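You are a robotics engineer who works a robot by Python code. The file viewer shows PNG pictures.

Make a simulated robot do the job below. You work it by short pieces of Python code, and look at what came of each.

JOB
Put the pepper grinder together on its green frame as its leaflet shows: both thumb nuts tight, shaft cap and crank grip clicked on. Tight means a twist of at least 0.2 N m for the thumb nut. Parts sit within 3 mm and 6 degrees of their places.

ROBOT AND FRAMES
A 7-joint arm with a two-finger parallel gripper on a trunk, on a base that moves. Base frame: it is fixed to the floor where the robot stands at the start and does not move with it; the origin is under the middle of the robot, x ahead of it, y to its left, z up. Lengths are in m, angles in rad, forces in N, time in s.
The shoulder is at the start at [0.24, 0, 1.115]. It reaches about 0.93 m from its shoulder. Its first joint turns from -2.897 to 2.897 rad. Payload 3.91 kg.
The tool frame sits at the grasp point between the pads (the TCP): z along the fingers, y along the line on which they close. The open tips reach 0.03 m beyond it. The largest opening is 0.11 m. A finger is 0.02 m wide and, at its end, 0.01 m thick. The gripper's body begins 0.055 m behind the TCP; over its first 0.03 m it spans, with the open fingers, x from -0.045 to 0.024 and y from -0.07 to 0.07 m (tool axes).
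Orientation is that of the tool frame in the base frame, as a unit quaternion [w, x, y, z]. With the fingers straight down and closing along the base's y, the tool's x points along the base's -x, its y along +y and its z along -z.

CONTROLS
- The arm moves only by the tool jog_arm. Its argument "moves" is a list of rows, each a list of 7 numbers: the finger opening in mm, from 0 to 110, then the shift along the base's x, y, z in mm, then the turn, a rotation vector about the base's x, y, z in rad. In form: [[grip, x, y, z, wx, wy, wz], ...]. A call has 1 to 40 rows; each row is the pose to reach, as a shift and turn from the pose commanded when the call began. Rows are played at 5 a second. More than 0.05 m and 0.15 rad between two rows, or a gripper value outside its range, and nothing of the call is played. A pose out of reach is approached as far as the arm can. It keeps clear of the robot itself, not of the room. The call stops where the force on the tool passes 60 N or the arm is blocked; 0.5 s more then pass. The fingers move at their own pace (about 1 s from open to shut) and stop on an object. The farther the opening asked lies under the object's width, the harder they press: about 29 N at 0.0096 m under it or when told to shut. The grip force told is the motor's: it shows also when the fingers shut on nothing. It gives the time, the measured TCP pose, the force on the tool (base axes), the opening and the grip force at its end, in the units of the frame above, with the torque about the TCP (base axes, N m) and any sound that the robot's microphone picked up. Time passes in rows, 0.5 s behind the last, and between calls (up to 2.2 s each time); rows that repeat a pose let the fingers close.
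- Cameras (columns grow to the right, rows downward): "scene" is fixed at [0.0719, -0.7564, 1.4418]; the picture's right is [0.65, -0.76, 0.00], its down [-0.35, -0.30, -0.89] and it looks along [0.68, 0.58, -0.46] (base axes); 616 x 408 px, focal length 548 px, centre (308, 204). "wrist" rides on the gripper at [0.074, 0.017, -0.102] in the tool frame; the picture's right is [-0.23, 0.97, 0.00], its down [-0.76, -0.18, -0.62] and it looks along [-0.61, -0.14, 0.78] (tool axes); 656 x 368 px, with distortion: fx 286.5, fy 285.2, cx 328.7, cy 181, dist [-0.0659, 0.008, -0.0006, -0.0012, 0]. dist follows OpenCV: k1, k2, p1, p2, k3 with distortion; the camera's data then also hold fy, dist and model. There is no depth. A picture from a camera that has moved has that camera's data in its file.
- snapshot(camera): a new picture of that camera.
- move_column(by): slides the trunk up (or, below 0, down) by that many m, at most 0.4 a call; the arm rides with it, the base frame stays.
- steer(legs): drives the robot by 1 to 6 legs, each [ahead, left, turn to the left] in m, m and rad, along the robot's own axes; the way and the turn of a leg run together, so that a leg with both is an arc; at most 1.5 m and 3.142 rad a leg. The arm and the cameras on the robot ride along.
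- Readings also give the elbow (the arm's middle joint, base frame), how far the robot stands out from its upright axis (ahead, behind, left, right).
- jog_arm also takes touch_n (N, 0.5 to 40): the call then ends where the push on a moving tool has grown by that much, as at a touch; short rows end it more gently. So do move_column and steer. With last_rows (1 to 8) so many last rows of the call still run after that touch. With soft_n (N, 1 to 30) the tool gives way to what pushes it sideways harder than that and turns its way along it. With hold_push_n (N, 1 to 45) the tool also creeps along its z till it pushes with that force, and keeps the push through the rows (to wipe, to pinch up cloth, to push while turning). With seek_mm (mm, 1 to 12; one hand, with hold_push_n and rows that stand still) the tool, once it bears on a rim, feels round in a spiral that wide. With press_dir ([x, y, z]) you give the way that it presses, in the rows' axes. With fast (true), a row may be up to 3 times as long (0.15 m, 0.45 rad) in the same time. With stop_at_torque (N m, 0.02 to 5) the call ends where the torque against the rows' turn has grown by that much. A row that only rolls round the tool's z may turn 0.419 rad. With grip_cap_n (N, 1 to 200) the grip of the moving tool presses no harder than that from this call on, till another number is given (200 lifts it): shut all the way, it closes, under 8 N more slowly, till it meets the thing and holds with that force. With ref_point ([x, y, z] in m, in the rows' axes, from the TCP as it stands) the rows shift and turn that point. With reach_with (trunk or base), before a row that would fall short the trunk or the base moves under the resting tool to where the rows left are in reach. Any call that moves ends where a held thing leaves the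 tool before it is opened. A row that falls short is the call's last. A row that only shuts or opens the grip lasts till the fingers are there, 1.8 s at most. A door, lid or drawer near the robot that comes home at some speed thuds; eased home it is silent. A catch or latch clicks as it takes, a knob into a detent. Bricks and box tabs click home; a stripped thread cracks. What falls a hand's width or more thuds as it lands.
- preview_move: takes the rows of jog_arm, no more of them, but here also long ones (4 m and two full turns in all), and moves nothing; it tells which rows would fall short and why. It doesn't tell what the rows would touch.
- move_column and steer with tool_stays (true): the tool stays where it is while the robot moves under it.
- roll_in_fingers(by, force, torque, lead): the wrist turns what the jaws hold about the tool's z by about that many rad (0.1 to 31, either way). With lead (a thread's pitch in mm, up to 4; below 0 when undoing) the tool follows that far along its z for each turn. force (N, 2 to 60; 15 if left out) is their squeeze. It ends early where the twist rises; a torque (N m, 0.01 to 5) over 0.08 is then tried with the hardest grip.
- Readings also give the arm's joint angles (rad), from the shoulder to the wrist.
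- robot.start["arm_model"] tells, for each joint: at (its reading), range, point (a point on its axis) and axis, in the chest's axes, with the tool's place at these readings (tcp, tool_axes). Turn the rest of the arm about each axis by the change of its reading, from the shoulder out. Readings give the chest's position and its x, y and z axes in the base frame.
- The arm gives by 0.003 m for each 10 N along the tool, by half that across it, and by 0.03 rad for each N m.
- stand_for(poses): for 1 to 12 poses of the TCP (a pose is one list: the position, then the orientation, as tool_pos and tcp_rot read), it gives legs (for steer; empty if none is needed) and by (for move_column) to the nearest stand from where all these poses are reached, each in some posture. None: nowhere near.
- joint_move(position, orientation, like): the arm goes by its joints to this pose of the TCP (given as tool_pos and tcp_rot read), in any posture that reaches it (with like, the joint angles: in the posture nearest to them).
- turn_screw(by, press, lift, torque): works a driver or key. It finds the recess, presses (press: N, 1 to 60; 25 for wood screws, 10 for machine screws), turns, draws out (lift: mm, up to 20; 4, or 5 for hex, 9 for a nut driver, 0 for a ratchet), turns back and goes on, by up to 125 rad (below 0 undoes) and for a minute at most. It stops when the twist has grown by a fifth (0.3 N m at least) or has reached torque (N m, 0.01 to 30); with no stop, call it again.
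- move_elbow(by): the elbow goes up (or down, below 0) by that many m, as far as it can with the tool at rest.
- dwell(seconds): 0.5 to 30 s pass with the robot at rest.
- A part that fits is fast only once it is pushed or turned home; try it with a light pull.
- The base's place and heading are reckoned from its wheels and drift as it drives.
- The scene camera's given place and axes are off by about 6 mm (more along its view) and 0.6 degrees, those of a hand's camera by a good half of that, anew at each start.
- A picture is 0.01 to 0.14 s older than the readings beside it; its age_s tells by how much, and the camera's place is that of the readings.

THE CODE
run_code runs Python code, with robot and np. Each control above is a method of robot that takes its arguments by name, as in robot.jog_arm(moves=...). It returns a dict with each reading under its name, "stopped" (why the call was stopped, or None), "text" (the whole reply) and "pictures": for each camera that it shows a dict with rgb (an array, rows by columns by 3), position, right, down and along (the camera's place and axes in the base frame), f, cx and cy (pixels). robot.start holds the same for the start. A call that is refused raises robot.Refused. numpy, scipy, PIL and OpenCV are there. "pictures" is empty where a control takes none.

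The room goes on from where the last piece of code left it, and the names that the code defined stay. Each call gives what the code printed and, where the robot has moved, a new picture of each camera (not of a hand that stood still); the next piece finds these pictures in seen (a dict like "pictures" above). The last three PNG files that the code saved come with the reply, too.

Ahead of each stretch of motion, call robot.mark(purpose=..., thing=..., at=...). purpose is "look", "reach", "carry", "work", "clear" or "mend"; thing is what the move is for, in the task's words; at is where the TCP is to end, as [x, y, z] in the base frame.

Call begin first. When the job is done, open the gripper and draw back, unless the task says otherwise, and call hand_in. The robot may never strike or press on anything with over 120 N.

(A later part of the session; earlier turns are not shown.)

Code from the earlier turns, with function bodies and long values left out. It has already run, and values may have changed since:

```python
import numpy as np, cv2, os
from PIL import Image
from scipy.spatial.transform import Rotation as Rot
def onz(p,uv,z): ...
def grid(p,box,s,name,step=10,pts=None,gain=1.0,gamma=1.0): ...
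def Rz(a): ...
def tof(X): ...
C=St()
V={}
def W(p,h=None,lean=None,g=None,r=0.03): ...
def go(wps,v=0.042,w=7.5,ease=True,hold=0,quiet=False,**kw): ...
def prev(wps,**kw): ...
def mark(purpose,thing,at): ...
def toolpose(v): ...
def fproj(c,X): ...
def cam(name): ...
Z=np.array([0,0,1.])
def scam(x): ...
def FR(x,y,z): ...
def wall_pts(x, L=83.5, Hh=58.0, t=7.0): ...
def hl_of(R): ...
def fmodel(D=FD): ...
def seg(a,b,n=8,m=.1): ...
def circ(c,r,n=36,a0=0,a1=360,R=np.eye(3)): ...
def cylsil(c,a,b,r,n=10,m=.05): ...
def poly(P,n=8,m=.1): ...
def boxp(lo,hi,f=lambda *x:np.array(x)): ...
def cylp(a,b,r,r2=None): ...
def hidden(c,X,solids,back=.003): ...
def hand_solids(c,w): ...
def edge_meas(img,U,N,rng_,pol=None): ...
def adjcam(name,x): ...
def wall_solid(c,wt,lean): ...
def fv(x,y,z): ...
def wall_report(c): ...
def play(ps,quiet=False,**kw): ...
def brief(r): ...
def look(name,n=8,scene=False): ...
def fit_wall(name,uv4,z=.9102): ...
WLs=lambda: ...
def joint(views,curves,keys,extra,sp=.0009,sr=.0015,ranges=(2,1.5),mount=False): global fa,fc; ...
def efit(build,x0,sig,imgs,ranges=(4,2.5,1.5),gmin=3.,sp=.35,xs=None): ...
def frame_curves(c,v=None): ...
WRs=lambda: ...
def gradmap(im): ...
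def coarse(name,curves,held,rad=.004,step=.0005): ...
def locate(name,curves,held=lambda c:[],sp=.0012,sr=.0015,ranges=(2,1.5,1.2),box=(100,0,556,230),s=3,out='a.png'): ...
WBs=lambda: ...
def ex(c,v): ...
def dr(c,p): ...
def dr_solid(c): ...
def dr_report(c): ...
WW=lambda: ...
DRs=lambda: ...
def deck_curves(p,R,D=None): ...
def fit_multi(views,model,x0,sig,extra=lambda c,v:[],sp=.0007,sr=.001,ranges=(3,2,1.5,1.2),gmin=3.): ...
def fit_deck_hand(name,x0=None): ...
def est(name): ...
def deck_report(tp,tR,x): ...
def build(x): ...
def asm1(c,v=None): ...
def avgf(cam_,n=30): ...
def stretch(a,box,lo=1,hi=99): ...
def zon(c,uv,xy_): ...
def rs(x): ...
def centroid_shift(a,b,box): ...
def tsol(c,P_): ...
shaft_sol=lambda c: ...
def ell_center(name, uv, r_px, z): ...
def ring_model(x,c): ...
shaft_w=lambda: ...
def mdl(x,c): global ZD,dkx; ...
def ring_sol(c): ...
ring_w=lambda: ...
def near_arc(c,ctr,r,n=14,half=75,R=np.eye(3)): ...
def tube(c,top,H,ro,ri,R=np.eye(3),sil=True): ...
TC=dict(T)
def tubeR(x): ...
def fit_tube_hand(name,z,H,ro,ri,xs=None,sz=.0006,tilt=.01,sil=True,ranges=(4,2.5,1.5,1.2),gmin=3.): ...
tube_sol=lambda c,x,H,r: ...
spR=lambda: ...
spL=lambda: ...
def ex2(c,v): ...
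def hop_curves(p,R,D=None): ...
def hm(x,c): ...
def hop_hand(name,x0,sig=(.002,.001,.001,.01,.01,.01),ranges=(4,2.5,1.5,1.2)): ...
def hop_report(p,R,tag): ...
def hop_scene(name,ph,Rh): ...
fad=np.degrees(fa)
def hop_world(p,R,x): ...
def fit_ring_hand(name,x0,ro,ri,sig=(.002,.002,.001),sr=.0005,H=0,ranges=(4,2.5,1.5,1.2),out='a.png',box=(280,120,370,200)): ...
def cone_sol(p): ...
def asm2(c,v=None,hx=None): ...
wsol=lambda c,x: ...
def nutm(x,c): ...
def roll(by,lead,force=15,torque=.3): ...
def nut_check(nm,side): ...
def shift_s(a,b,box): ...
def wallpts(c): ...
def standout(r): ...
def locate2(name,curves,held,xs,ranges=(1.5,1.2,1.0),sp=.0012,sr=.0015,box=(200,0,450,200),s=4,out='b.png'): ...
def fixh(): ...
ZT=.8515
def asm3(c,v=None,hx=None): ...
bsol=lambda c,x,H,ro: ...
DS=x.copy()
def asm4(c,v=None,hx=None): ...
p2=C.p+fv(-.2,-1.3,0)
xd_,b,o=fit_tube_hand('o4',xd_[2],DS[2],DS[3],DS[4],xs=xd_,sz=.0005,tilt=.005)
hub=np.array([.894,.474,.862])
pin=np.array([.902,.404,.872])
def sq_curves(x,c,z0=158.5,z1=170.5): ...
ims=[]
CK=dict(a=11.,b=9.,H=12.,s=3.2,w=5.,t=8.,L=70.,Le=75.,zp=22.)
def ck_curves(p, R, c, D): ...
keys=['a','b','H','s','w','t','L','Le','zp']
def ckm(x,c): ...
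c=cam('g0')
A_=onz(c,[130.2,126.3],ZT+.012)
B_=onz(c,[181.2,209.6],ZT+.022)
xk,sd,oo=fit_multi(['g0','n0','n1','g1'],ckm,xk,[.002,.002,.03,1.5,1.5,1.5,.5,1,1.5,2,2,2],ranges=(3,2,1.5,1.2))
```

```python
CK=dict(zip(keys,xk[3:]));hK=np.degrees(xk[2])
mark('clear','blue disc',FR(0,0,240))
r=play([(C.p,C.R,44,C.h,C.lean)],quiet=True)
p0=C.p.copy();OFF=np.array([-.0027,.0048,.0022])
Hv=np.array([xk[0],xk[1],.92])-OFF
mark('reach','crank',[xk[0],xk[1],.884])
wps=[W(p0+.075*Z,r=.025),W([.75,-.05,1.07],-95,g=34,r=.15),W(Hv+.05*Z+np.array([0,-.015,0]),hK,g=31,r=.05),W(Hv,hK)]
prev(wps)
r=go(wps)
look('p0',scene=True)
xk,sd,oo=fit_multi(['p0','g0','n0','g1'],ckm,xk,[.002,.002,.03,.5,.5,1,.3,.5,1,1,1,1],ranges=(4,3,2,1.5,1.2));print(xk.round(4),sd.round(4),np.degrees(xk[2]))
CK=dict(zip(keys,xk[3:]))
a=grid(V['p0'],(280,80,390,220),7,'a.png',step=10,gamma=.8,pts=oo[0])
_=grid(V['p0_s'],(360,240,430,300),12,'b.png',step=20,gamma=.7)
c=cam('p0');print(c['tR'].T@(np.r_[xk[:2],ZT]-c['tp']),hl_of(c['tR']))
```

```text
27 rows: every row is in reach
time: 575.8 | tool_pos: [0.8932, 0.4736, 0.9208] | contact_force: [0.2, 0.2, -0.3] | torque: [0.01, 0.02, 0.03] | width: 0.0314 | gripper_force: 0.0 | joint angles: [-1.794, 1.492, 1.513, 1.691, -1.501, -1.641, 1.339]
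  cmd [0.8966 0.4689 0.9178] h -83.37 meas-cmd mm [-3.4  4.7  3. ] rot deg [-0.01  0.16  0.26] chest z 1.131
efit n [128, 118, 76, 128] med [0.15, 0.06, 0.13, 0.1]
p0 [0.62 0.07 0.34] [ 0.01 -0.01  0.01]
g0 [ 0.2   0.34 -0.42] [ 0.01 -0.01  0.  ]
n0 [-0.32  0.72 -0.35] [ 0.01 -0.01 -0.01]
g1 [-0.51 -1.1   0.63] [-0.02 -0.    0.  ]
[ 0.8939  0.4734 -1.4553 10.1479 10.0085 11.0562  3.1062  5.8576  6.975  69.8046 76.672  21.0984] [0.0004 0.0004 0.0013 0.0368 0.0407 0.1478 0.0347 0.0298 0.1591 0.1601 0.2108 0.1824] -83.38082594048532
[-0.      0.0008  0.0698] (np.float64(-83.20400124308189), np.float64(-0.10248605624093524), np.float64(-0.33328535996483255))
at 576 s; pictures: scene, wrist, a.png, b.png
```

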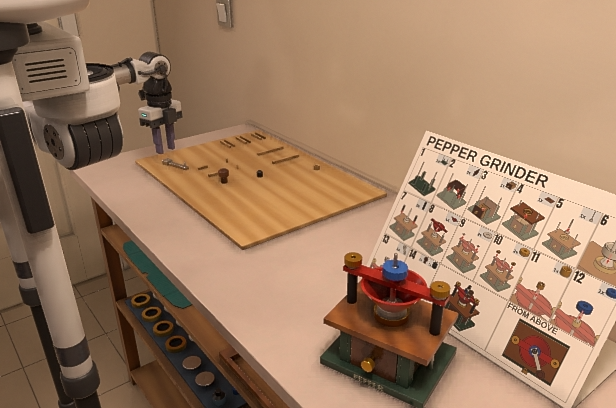

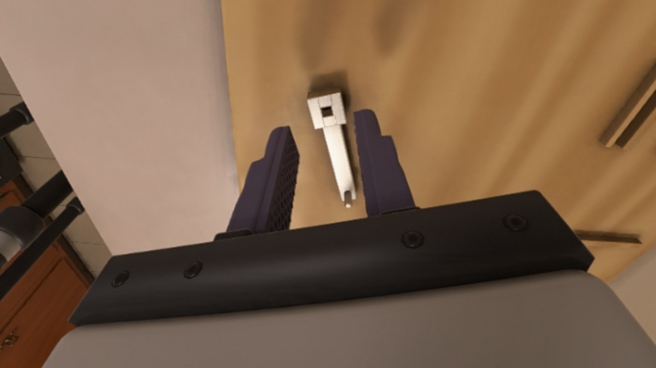

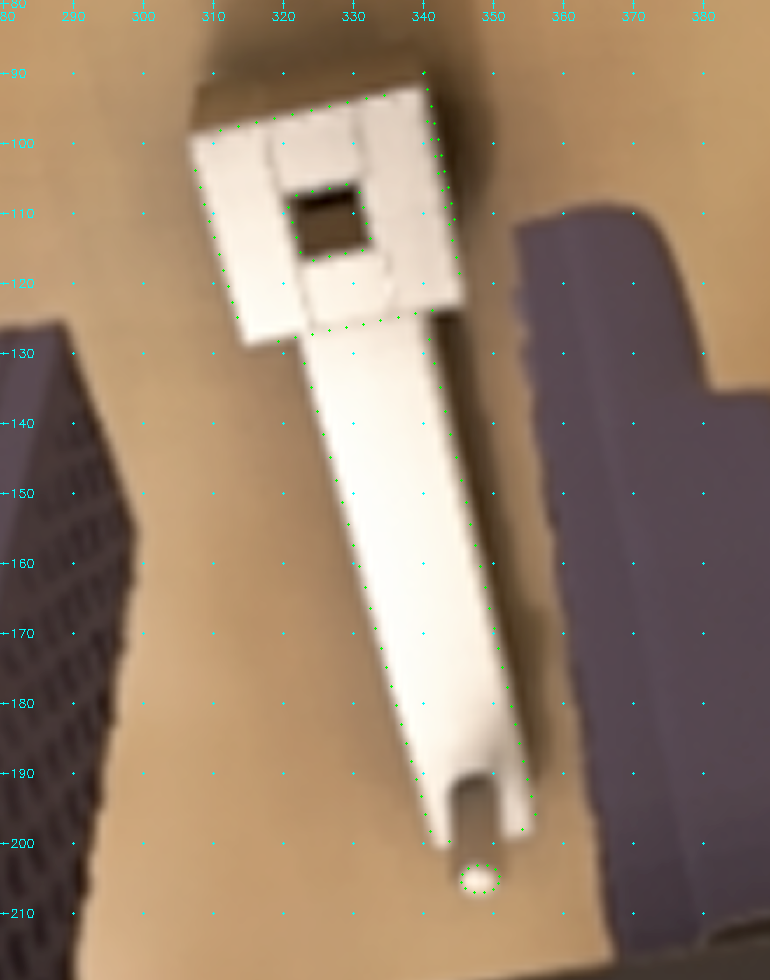

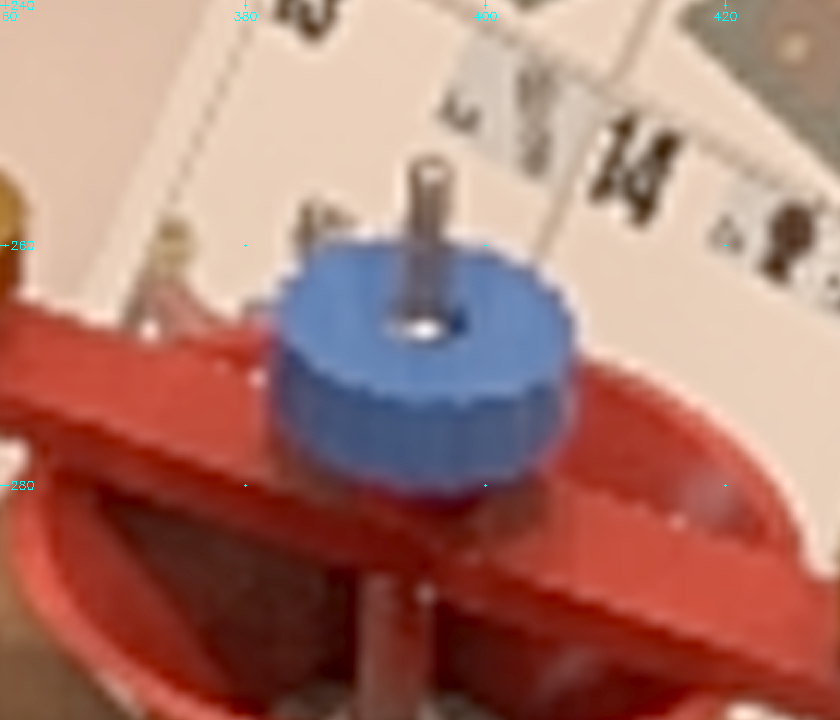

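```python
c=cam('p0');Gc=C.p+c['tR']@np.array([0,.0008,0])-.0375*Z
r=go(W(Gc,C.h-.15,g=29),v=.02,quiet=True)
look('p1')
RK=np.diag([-1.,1,-1])
def ck_hand(name,x0,sig=(.002,.0015,.001,.005,.01,.02),ranges=(4,2.5,1.5,1.2),out='a.png'):
    def build(x):
        cur,sol=ck_curves(x[:3],Rot.from_rotvec(x[3:]).as_matrix()@RK,TC,CK);return [(TC,cur,sol+hand_solids(TC,V[name]['width']))]
    x,sd,o=efit(build,x0,sig,[V[name]['rgb']],ranges)
    print(name,(x[:3]*1e3).round(2),np.degrees(x[3:]).round(2),'sd',(sd[:3]*1e3).round(2),np.degrees(sd[3:]).round(2))
    if out:grid(V[name],(280,100,380,230),7,out,step=10,gamma=.7,pts=o[0])
    return x
xc=ck_hand('p1',[0,0,.0323,0,0,0])
assert np.linalg.norm(xc[:2])<.003
pc=C.p+cam('p1')['tR']@np.r_[xc[:2]*.8,0]
r=play([(pc,C.R,28,C.h,C.lean),(pc,C.R,0,C.h,C.lean),(pc,C.R,0,C.h,C.lean)])
look('p2');xc=ck_hand('p2',np.r_[0,0,xc[2:]])
```

```text
efit n [88] med [0.24]
p1 [-0.21 -1.05 33.36] [-0.17 -0.13  0.  ] sd [0.28 0.09 0.41] [0.26 0.43 0.12]
time: 578.7 | tool_pos: [0.895, 0.4725, 0.8833] | contact_force: [-0.4, 1.0, 0.2] | mean force: [0.35, -0.05, -0.08] | torque: [-0.02, 0.01, 0.01] | width: 0.0194 | gripper_force: 29.2 | joint angles: [-1.792, 1.457, 1.574, 1.682, -1.457, -1.583, 1.34]
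  cmd [0.8966 0.4687 0.8803] h -83.52 meas-cmd mm [-1.6  3.8  3. ] rot deg [-0.01  0.16  0.41] chest z 1.129
efit n [49] med [0.09]
p2 [ 0.23 -0.01 32.27] [-0.2  -0.48  0.41] sd [0.43 0.13 0.65] [0.27 0.48 0.17]
at 579 s; pictures: scene, wrist, a.png
```

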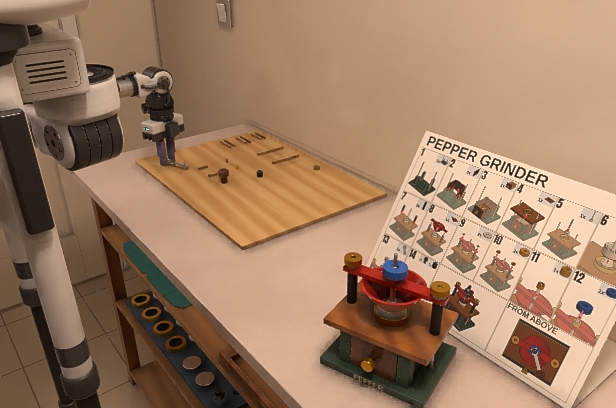

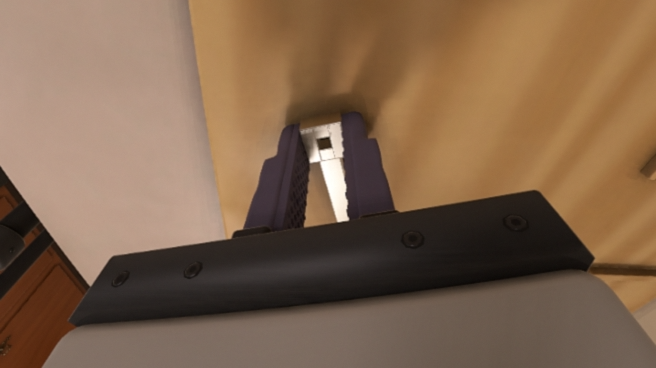

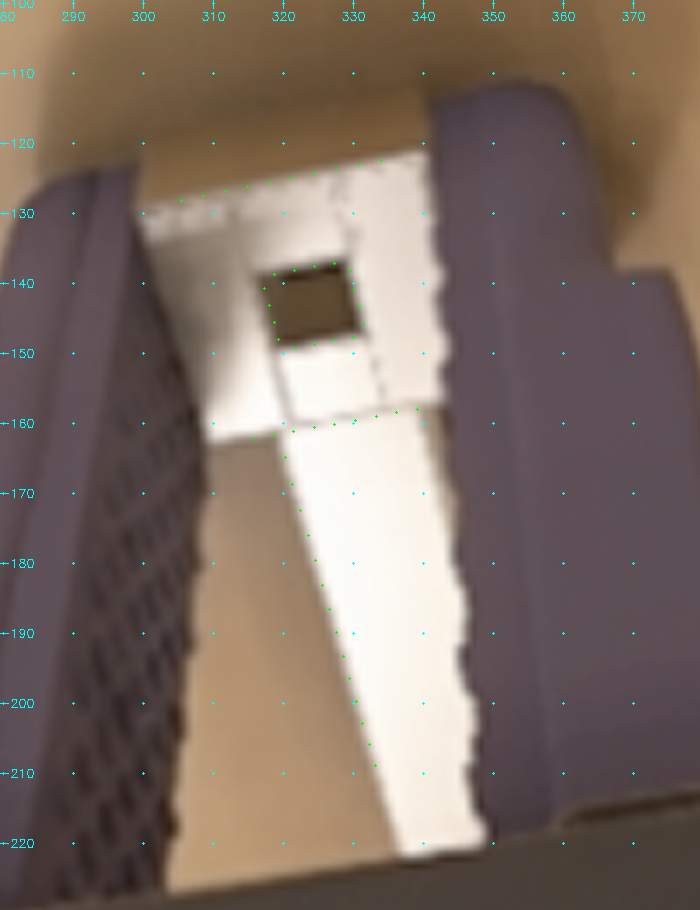

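```python
mark('carry','crank',FR(0,0,192.5))
p0=C.p.copy();hC=fad-140
Tg=FR(.3,.4,186+32.6)-OFF
wps=[W(p0+.09*Z,r=.05),W([.76,-.05,1.1],-108,r=.15),W(Tg+.035*Z,hC,r=.025),W(Tg,hC)]
prev(wps);r=go(wps)
look('p3',scene=True)
xc=ck_hand('p3',np.r_[0,0,.0326,0,0,0],sig=(.002,.0015,.0005,.005,.01,.02))
def asm5(c,v=None,hx=None):
    cur,sol=asm4(c,v,hx);return cur,sol+[cylp(FR(.3,.2,147.5),FR(.3,.2,160),.0185)]
def cksol(c,x): return [tsol(c,boxp((-80,-11,20),(11,11,34),lambda a,b,z:np.array([a,b,z])*1e-3))]
c=locate2('p3',asm5,lambda c:cksol(c,xc),est('p3')[0]-toolpose(V['p3'])[0],ranges=(2,1.5,1.2))
print('hub bottom',tof(c['tp']+c['tR']@xc[:3]),hl_of(c['tR']))
cs=cam('p3_s');cur,sol=ck_curves(c['tp']+c['tR']@xc[:3],c['tR']@Rot.from_rotvec(xc[3:]).as_matrix()@RK,cs,CK)
_=grid(cs,(360,225,440,305),11,'c.png',step=20,gamma=.7,pts=fproj(cs,np.vstack([k[0] for k in cur])))
```

```text
27 rows: every row is in reach
time: 584.5 | tool_pos: [0.6462, -0.4243, 1.0712] | contact_force: [-0.1, 0.0, -0.6] | torque: [0.02, 0.0, -0.02] | width: 0.0194 | gripper_force: 28.3 | joint angles: [0.326, 1.864, 1.518, 1.463, -1.862, -1.653, 0.288]
  cmd [ 0.6475 -0.4273  1.0696] h -132.88 meas-cmd mm [-1.3  3.   1.6] rot deg [ 0.12  0.3  -0.09] chest z 1.1322
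efit n [58] med [0.34]
p3 [ 0.08 -0.   32.56] [-0.03  0.61 -0.19] sd [0.29 0.11 0.43] [0.28 0.42 0.2 ]
efit n [221] med [0.19]
p3 adj mm [ 0.87 -0.79 -1.72] deg [-0.04  0.03 -0.08] tcp in frame [ -0.21  -1.04 217.83] act-cmd [-3.   3.3  1.4]
hub bottom [ -0.3488  -0.8749 185.2736] (np.float64(-132.9187999321885), np.float64(-0.13637606397480065), np.float64(-0.36236738149506015))
at 585 s; pictures: scene, wrist, a.png, b.png, c.png
```

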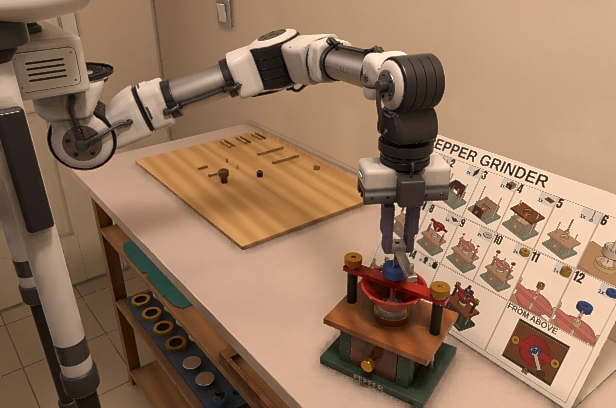

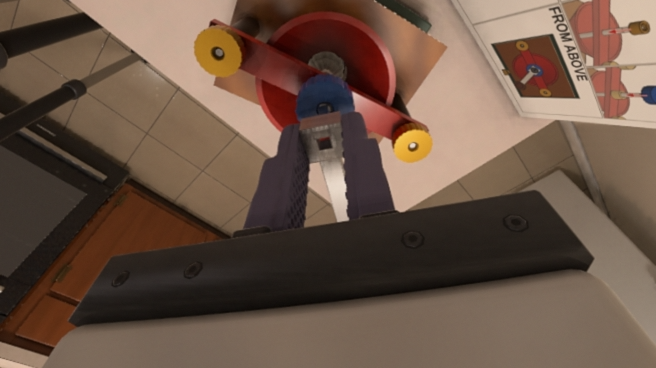

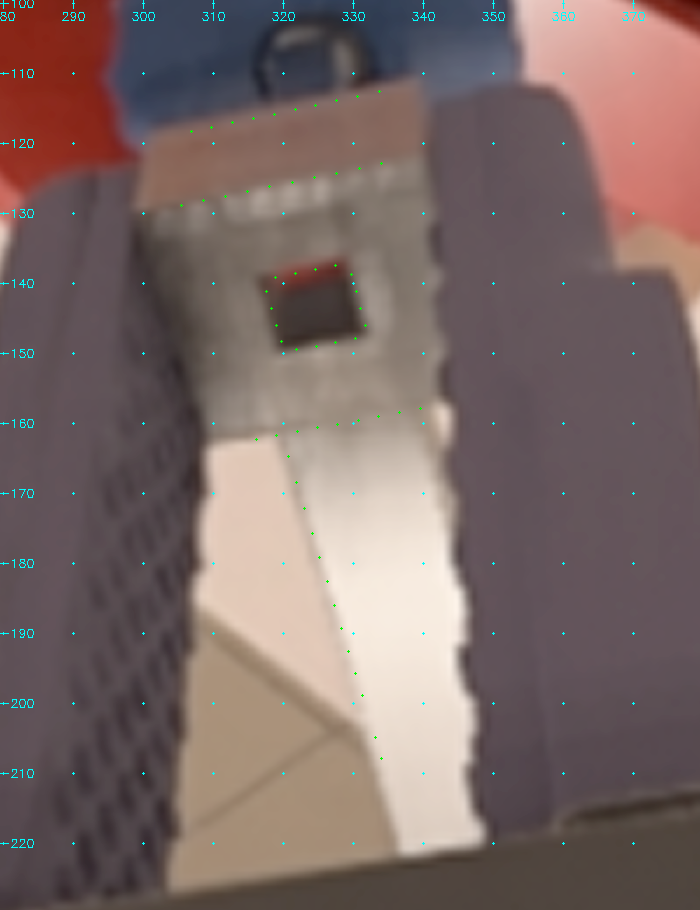

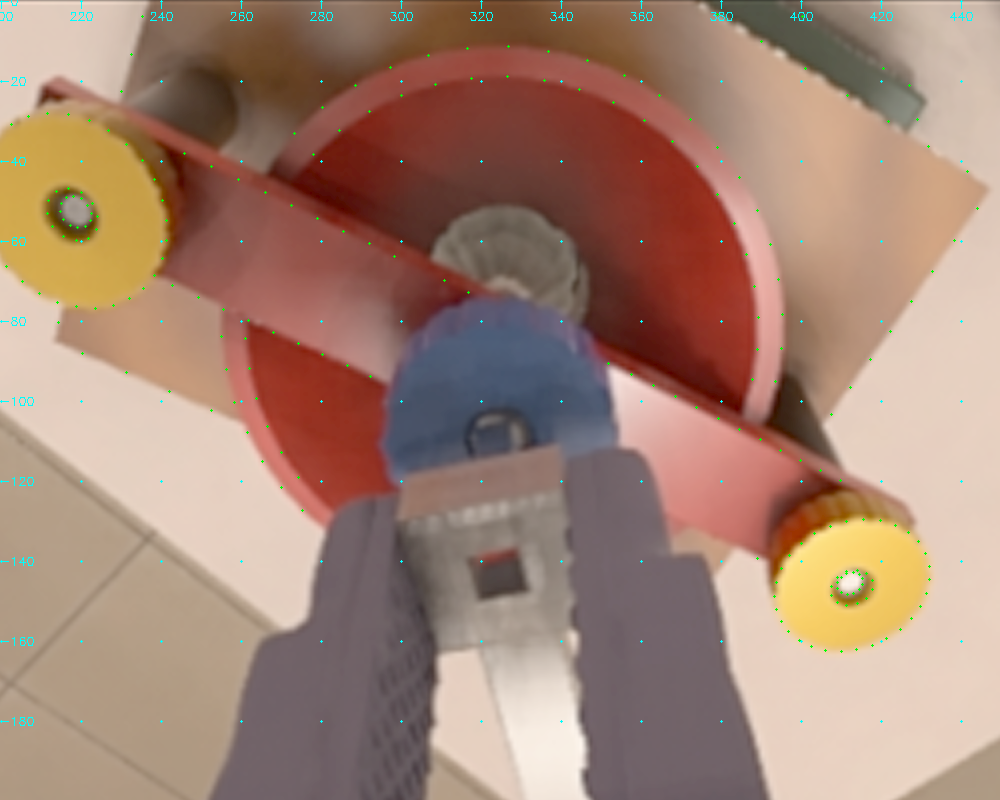

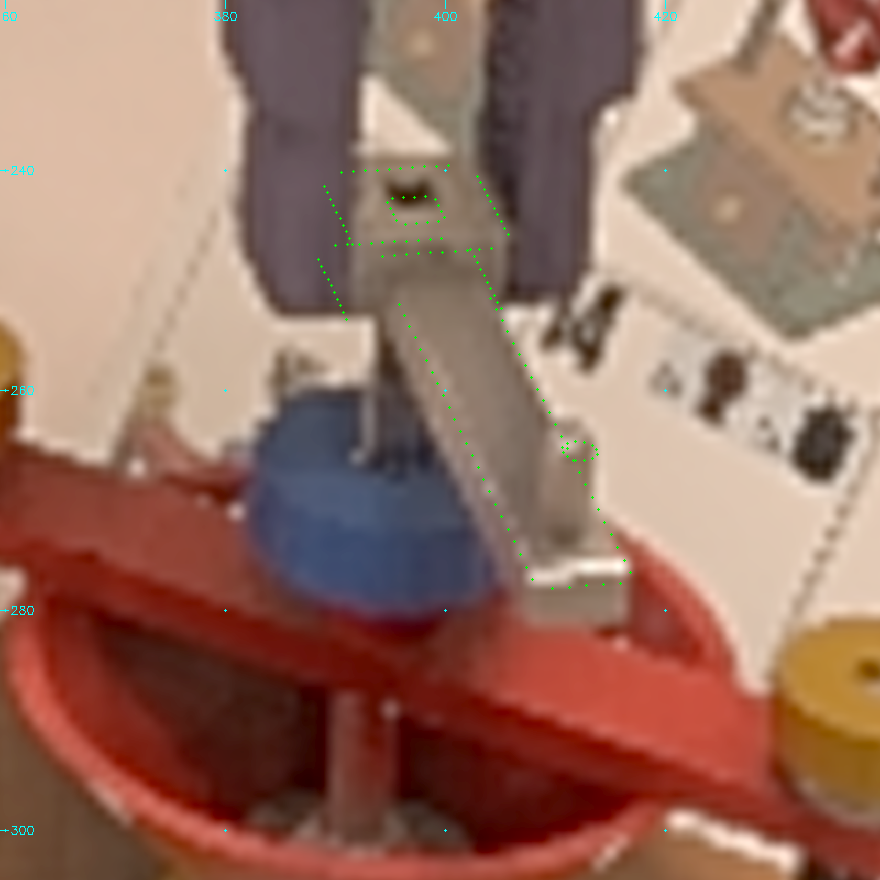

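```python
def joint_ck(name,xc,disc_s='p0_s'):
    cw=cam(name);cs=cam(name+'_s');cs0=cam(disc_s);w=V[name]['width']
    p_=cw['tp']+cw['tR']@xc[:3];R_=cw['tR']@Rot.from_rotvec(xc[3:]).as_matrix()@RK
    def b1(x):
        out=[]
        for c in(cw,cs):
            D=dict(CK);D['H']=CK['H']+x[6];D['t']=CK['t']+x[7];R=Rot.from_rotvec(x[3:6]).as_matrix()@R_;p=p_+x[:3]
            cur,sol=ck_curves(p,R,c,D);f=lambda a,b,z:p+R@np.array([a,b,z])*1e-3
            if c is cs: cur=cur+[seg(f(D['Le'],-D['w'],0),f(D['Le'],D['w'],0),6,.15),seg(f(14,-D['w'],0),f(D['Le'],-D['w'],0),20,.05)];sol=sol+[boxp((10,-D['w']+.4,.4),(D['Le']-.4,D['w']-.4,D['t']-.4),f)]
            out.append((c,cur,sol+hand_solids(cw,w)))
        return out
    x,sd,o=efit(b1,np.zeros(8),[.0015,.0015,.0015,.008,.008,.01,.7,.7],[cw['rgb'],cs['rgb']],(2,1.5,1.2,1.0))
    R=Rot.from_rotvec(x[3:6]).as_matrix()@R_
    print('hub bottom',tof(p_+x[:3]).round(2),'top',tof(p_+x[:3]+R[:,2]*(CK['H']+x[6])*1e-3).round(2),'dH,dt',x[6:].round(2),'yaw',np.degrees(np.arctan2(R[1,0],R[0,0])).round(2),'pitch,roll',np.degrees(R[2,:2]).round(2),'sd',(sd[:3]*1e3).round(2))
    grid(cs,(360,225,440,305),11,'c.png',step=20,gamma=.7,pts=o[1])
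    return p_+x[:3],R,o
pk,Rk,o1=joint_ck('p3',xc)
cw=cam('p3');cs0=cam('p0_s')
def b2(x):
    top=FR(*x[:3]);return [(cw,tube(cw,top,.012,.0176,.0052,sil=False),cksol(cw,xc)+hand_solids(cw,.0194)+[cylp(top,top+.02*Z,.0036)]),(cs0,tube(cs0,top,.012,.0176,.0052),[cylp(top,top+.02*Z,.0036)])]
x,sd,o=efit(b2,[.3,.2,160],[1,1,1],[cw['rgb'],cs0['rgb']],(2,1.5,1.2));print('disc top',x.round(2),sd.round(2));dtop=x.copy()
_=grid(cs0,(370,245,420,290),18,'b.png',step=10,gamma=.7,pts=np.vstack([o[1],fproj(cs0,circ(FR(x[0],x[1],180.7),.002,10)[0])]))
P=np.vstack([o[0],o1[0],fproj(cw,np.vstack([k[0] for k in sq_curves([x[0],x[1],47.1,5.3],cw,159.7,171)]))])
_=grid(cw,(290,70,360,170),10,'a.png',step=10,gamma=.6,pts=P)
```

```text
efit n [65, 127] med [0.24, 0.18]
hub bottom [  0.43  -0.38 185.87] top [  0.38  -0.51 197.77] dH,dt [ 0.85 -0.15] yaw -133.12 pitch,roll [-0.61 -0.29] sd [0.08 0.09 0.19]
efit n [47, 92] med [0.3, 0.13]
disc top [  0.13   0.24 158.29] [0.06 0.05 0.09]
at 585 s; pictures: c.png, b.png, a.png
```

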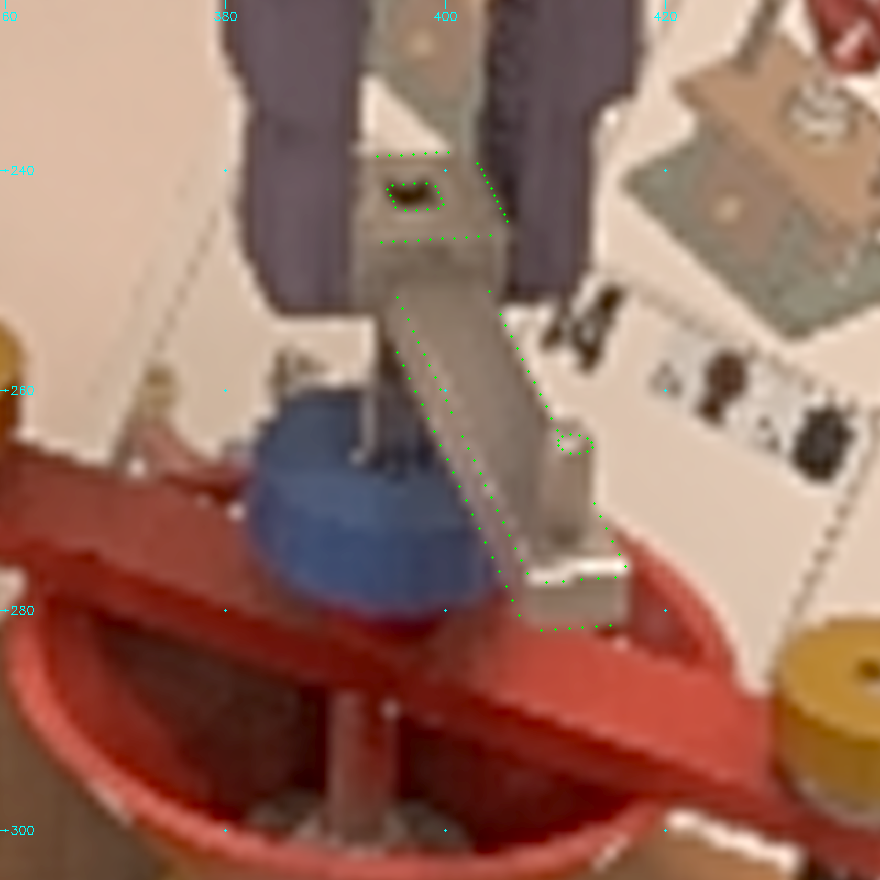

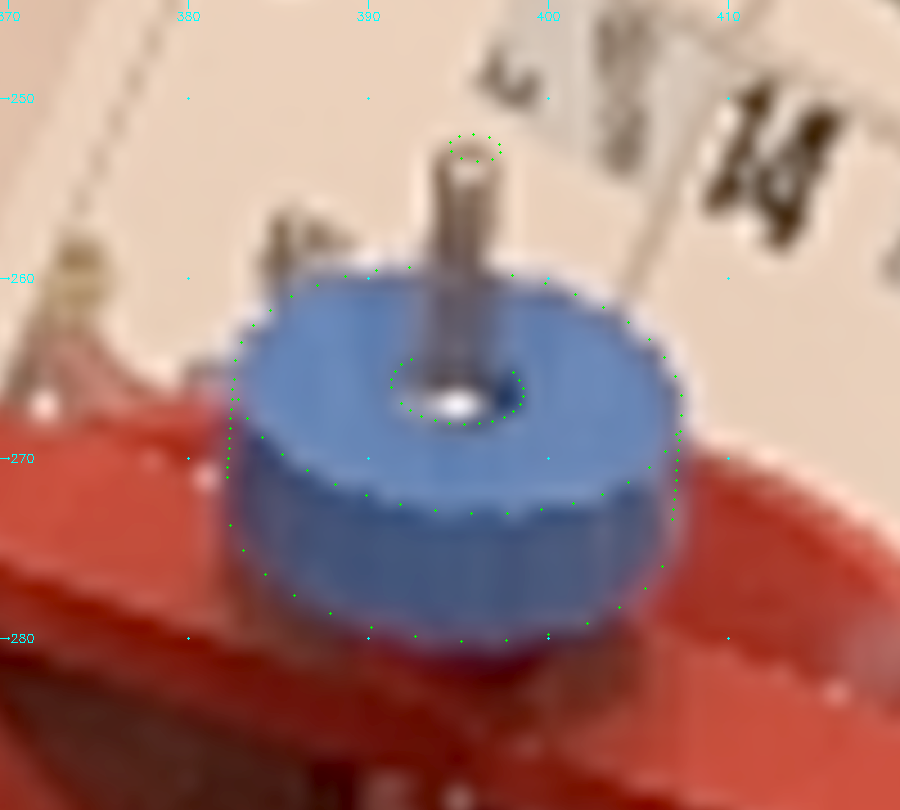

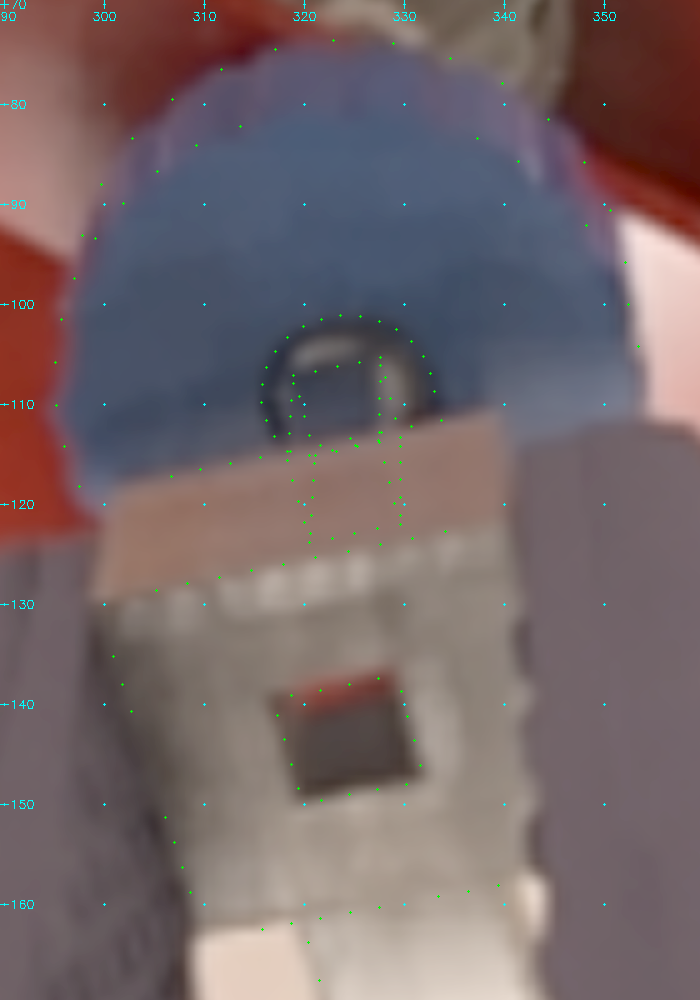

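```python
CK['H']+=.85;CK['t']-=.15
xc[:3]=cw['tR'].T@(pk-cw['tp']);print(xc[:3])
p2=C.p+fv(-.45,.85,0)
r=go([W(p2-.002*Z,r=0),W(p2-.030*Z)],v=.003,ease=False,touch_n=3.5)
look('p4',scene=True)
c=locate2('p4',asm5,lambda c:cksol(c,xc),est('p4')[0]-toolpose(V['p4'])[0],ranges=(2,1.5,1.2),box=(200,0,450,230))
pk,Rk,o1=joint_ck('p4',xc)
_=grid(V['p4'],(290,90,360,180),11,'a.png',step=10,gamma=.6)
```

```text
[0.001  0.0001 0.032 ]
time: 587.4 | tool_pos: [0.6443, -0.4223, 1.0442] | contact_force: [-0.7, -0.7, -0.4] | torque: [0.03, -0.02, -0.04] | width: 0.0194 | gripper_force: 28.7 | joint angles: [0.316, 1.834, 1.548, 1.497, -1.836, -1.613, 0.276] | stopped in row 11: the force on the tool changed by as much as was asked; the commanded pose now lies on the row's line, as far along as the tool got
  cmd [ 0.6469 -0.4265  1.0426] h -132.88 meas-cmd mm [-2.6  4.2  1.6] rot deg [0.12 0.3  0.06] chest z 1.1318
efit n [222] med [0.18]
p4 adj mm [ 1.06  0.07 -0.51] deg [-0.08  0.1  -0.03] tcp in frame [  0.14   0.7  190.68] act-cmd [-2.3  4.3  1.3]
efit n [62, 113] med [0.16, 0.2]
hub bottom [  0.76   1.14 158.64] top [  0.7    1.03 170.49] dH,dt [-0.05 -0.4 ] yaw -133.14 pitch,roll [-0.54 -0.24] sd [0.09 0.09 0.22]
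at 587 s; pictures: scene, wrist, b.png, c.png, a.png
```

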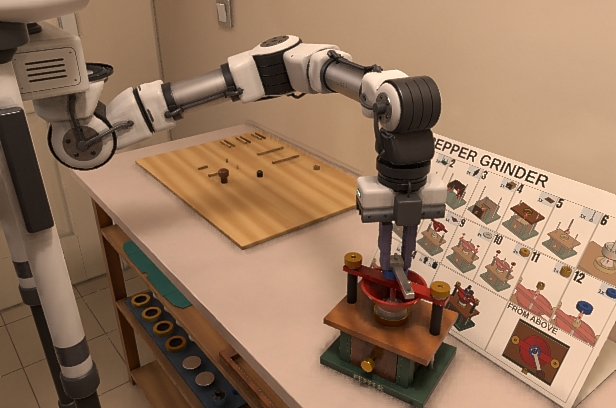

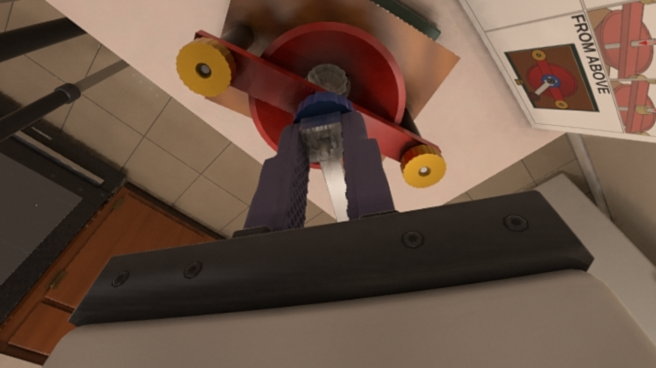

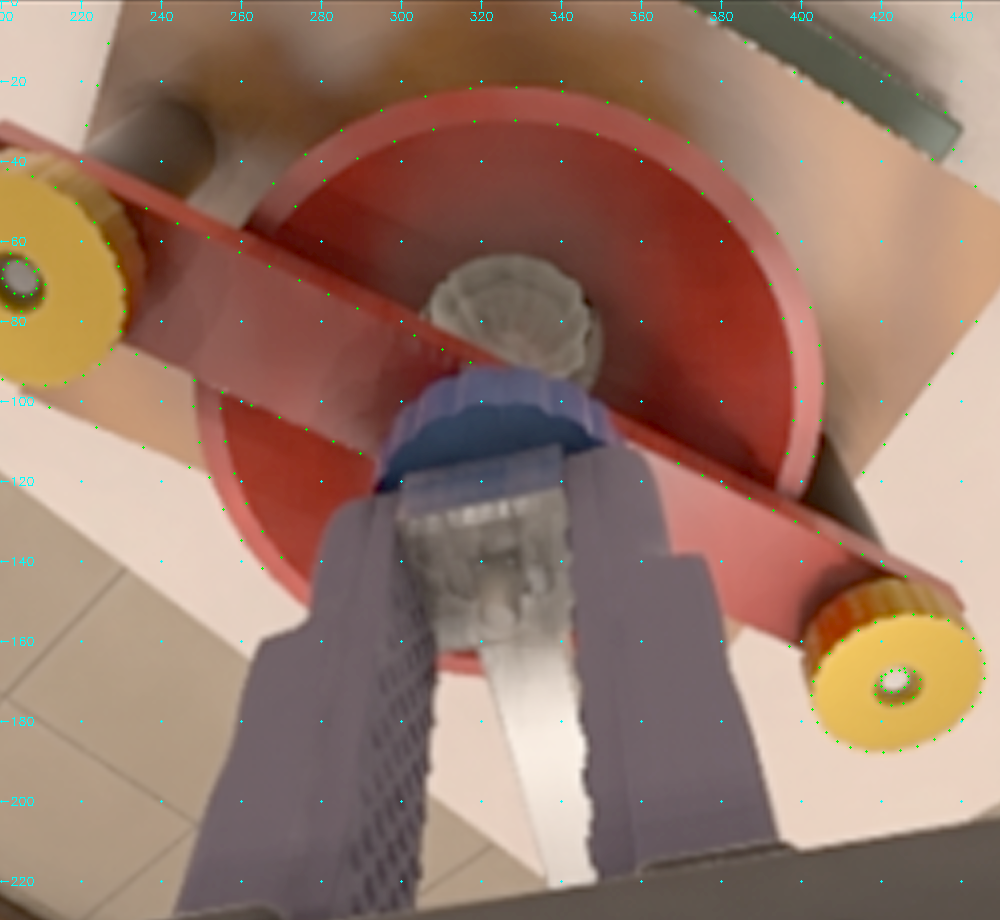

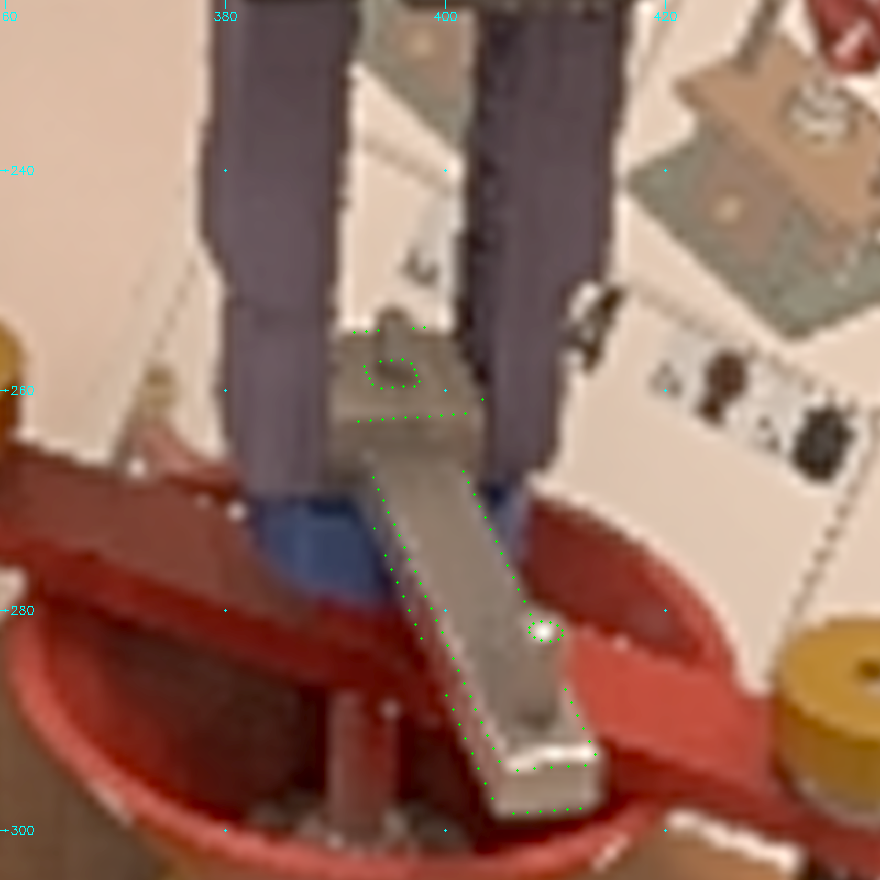

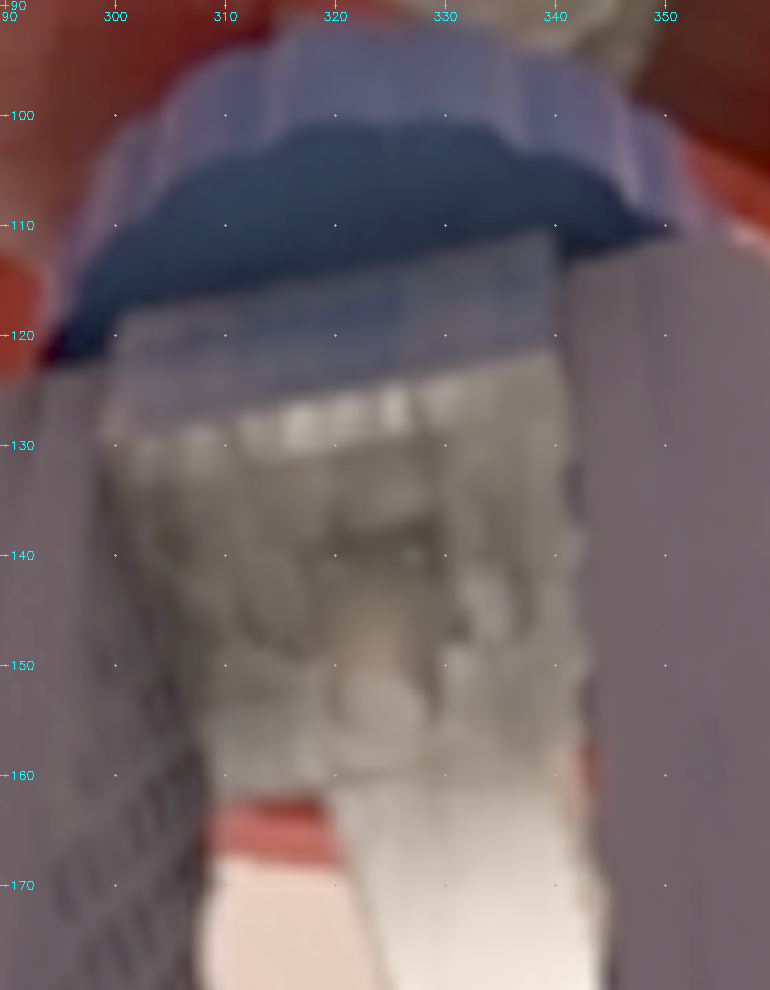

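```python
cp_=np.array([1.001,.216,.866]);kn=np.array([.912,.258,.885])
for nm in ['k0','l0','l1','f1','f0','h7','h1','i0','k1']:
    print(nm,fproj(cam(nm),np.array([cp_,kn])).round(1).tolist())
mark('clear','crank',FR(0,0,240))
r=play([(C.p,C.R,30,C.h,C.lean)],quiet=True)
p0=C.p.copy()
Hv=np.array([cp_[0],cp_[1],.925])-OFF
mark('reach','shaft cap',[cp_[0],cp_[1],.885])
wps=[W(p0+.07*Z,r=.025),W([.79,-.1,1.07],-118,g=30,r=.15),W(Hv+.05*Z+np.array([-.008,-.015,0]),-103,r=.05),W(Hv,-103)]
r=go(wps)
look('q0',scene=True)
U=fproj(cam('q0'),cp_[None])[0];print(U)
_=grid(V['q0'],(int(U[0])-35,int(U[1])-35,int(U[0])+35,int(U[1])+30),13,'a.png',step=10,gamma=.5)
_=grid(V['q0_s'],(360,240,440,310),12,'b.png',step=20,gamma=.7)
ims=[]
for nm in ['k0','f1','h7','q0_s']:
    U=fproj(cam(nm),cp_[None])[0];h=12 if nm.endswith('_s') else 30;ims.append(grid(V[nm],(int(U[0])-h,int(U[1])-h,int(U[0])+h,int(U[1])+h),240//h,None,step=10,gamma=.5))
Image.fromarray(np.vstack([np.hstack(ims[:2]),np.hstack(ims[2:])])).save('c.png')
```

```text
k0 [[652.9, 128.0], [523.5, 135.6]]
l0 [[663.6, 49.9], [518.1, 41.5]]
l1 [[731.1, 71.8], [565.6, 66.7]]
f1 [[131.9, 46.8], [1.9, 60.4]]
f0 [[131.0, -2.2], [-8.9, 2.3]]
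h7 [[385.2, 221.3], [279.6, 238.0]]
h1 [[376.2, 175.8], [253.5, 191.4]]
i0 [[270.1, 218.1], [177.0, 254.1]]
k1 [[694.4, 153.0], [552.8, 167.0]]
time: 593.1 | tool_pos: [1.0027, 0.2146, 0.9244] | contact_force: [-0.5, 0.5, 0.0] | torque: [0.01, 0.02, 0.01] | width: 0.0302 | gripper_force: 0.1 | joint angles: [-1.285, 1.508, 1.522, 1.756, -1.52, -1.632, 1.1]
  cmd [1.0037 0.2112 0.9228] h -103.0 meas-cmd mm [-1.   3.4  1.6] rot deg [-0.14  0.18  0.25] chest z 1.1319
[322.6151 110.5871]
at 593 s; pictures: scene, wrist, a.png, b.png, c.png
```

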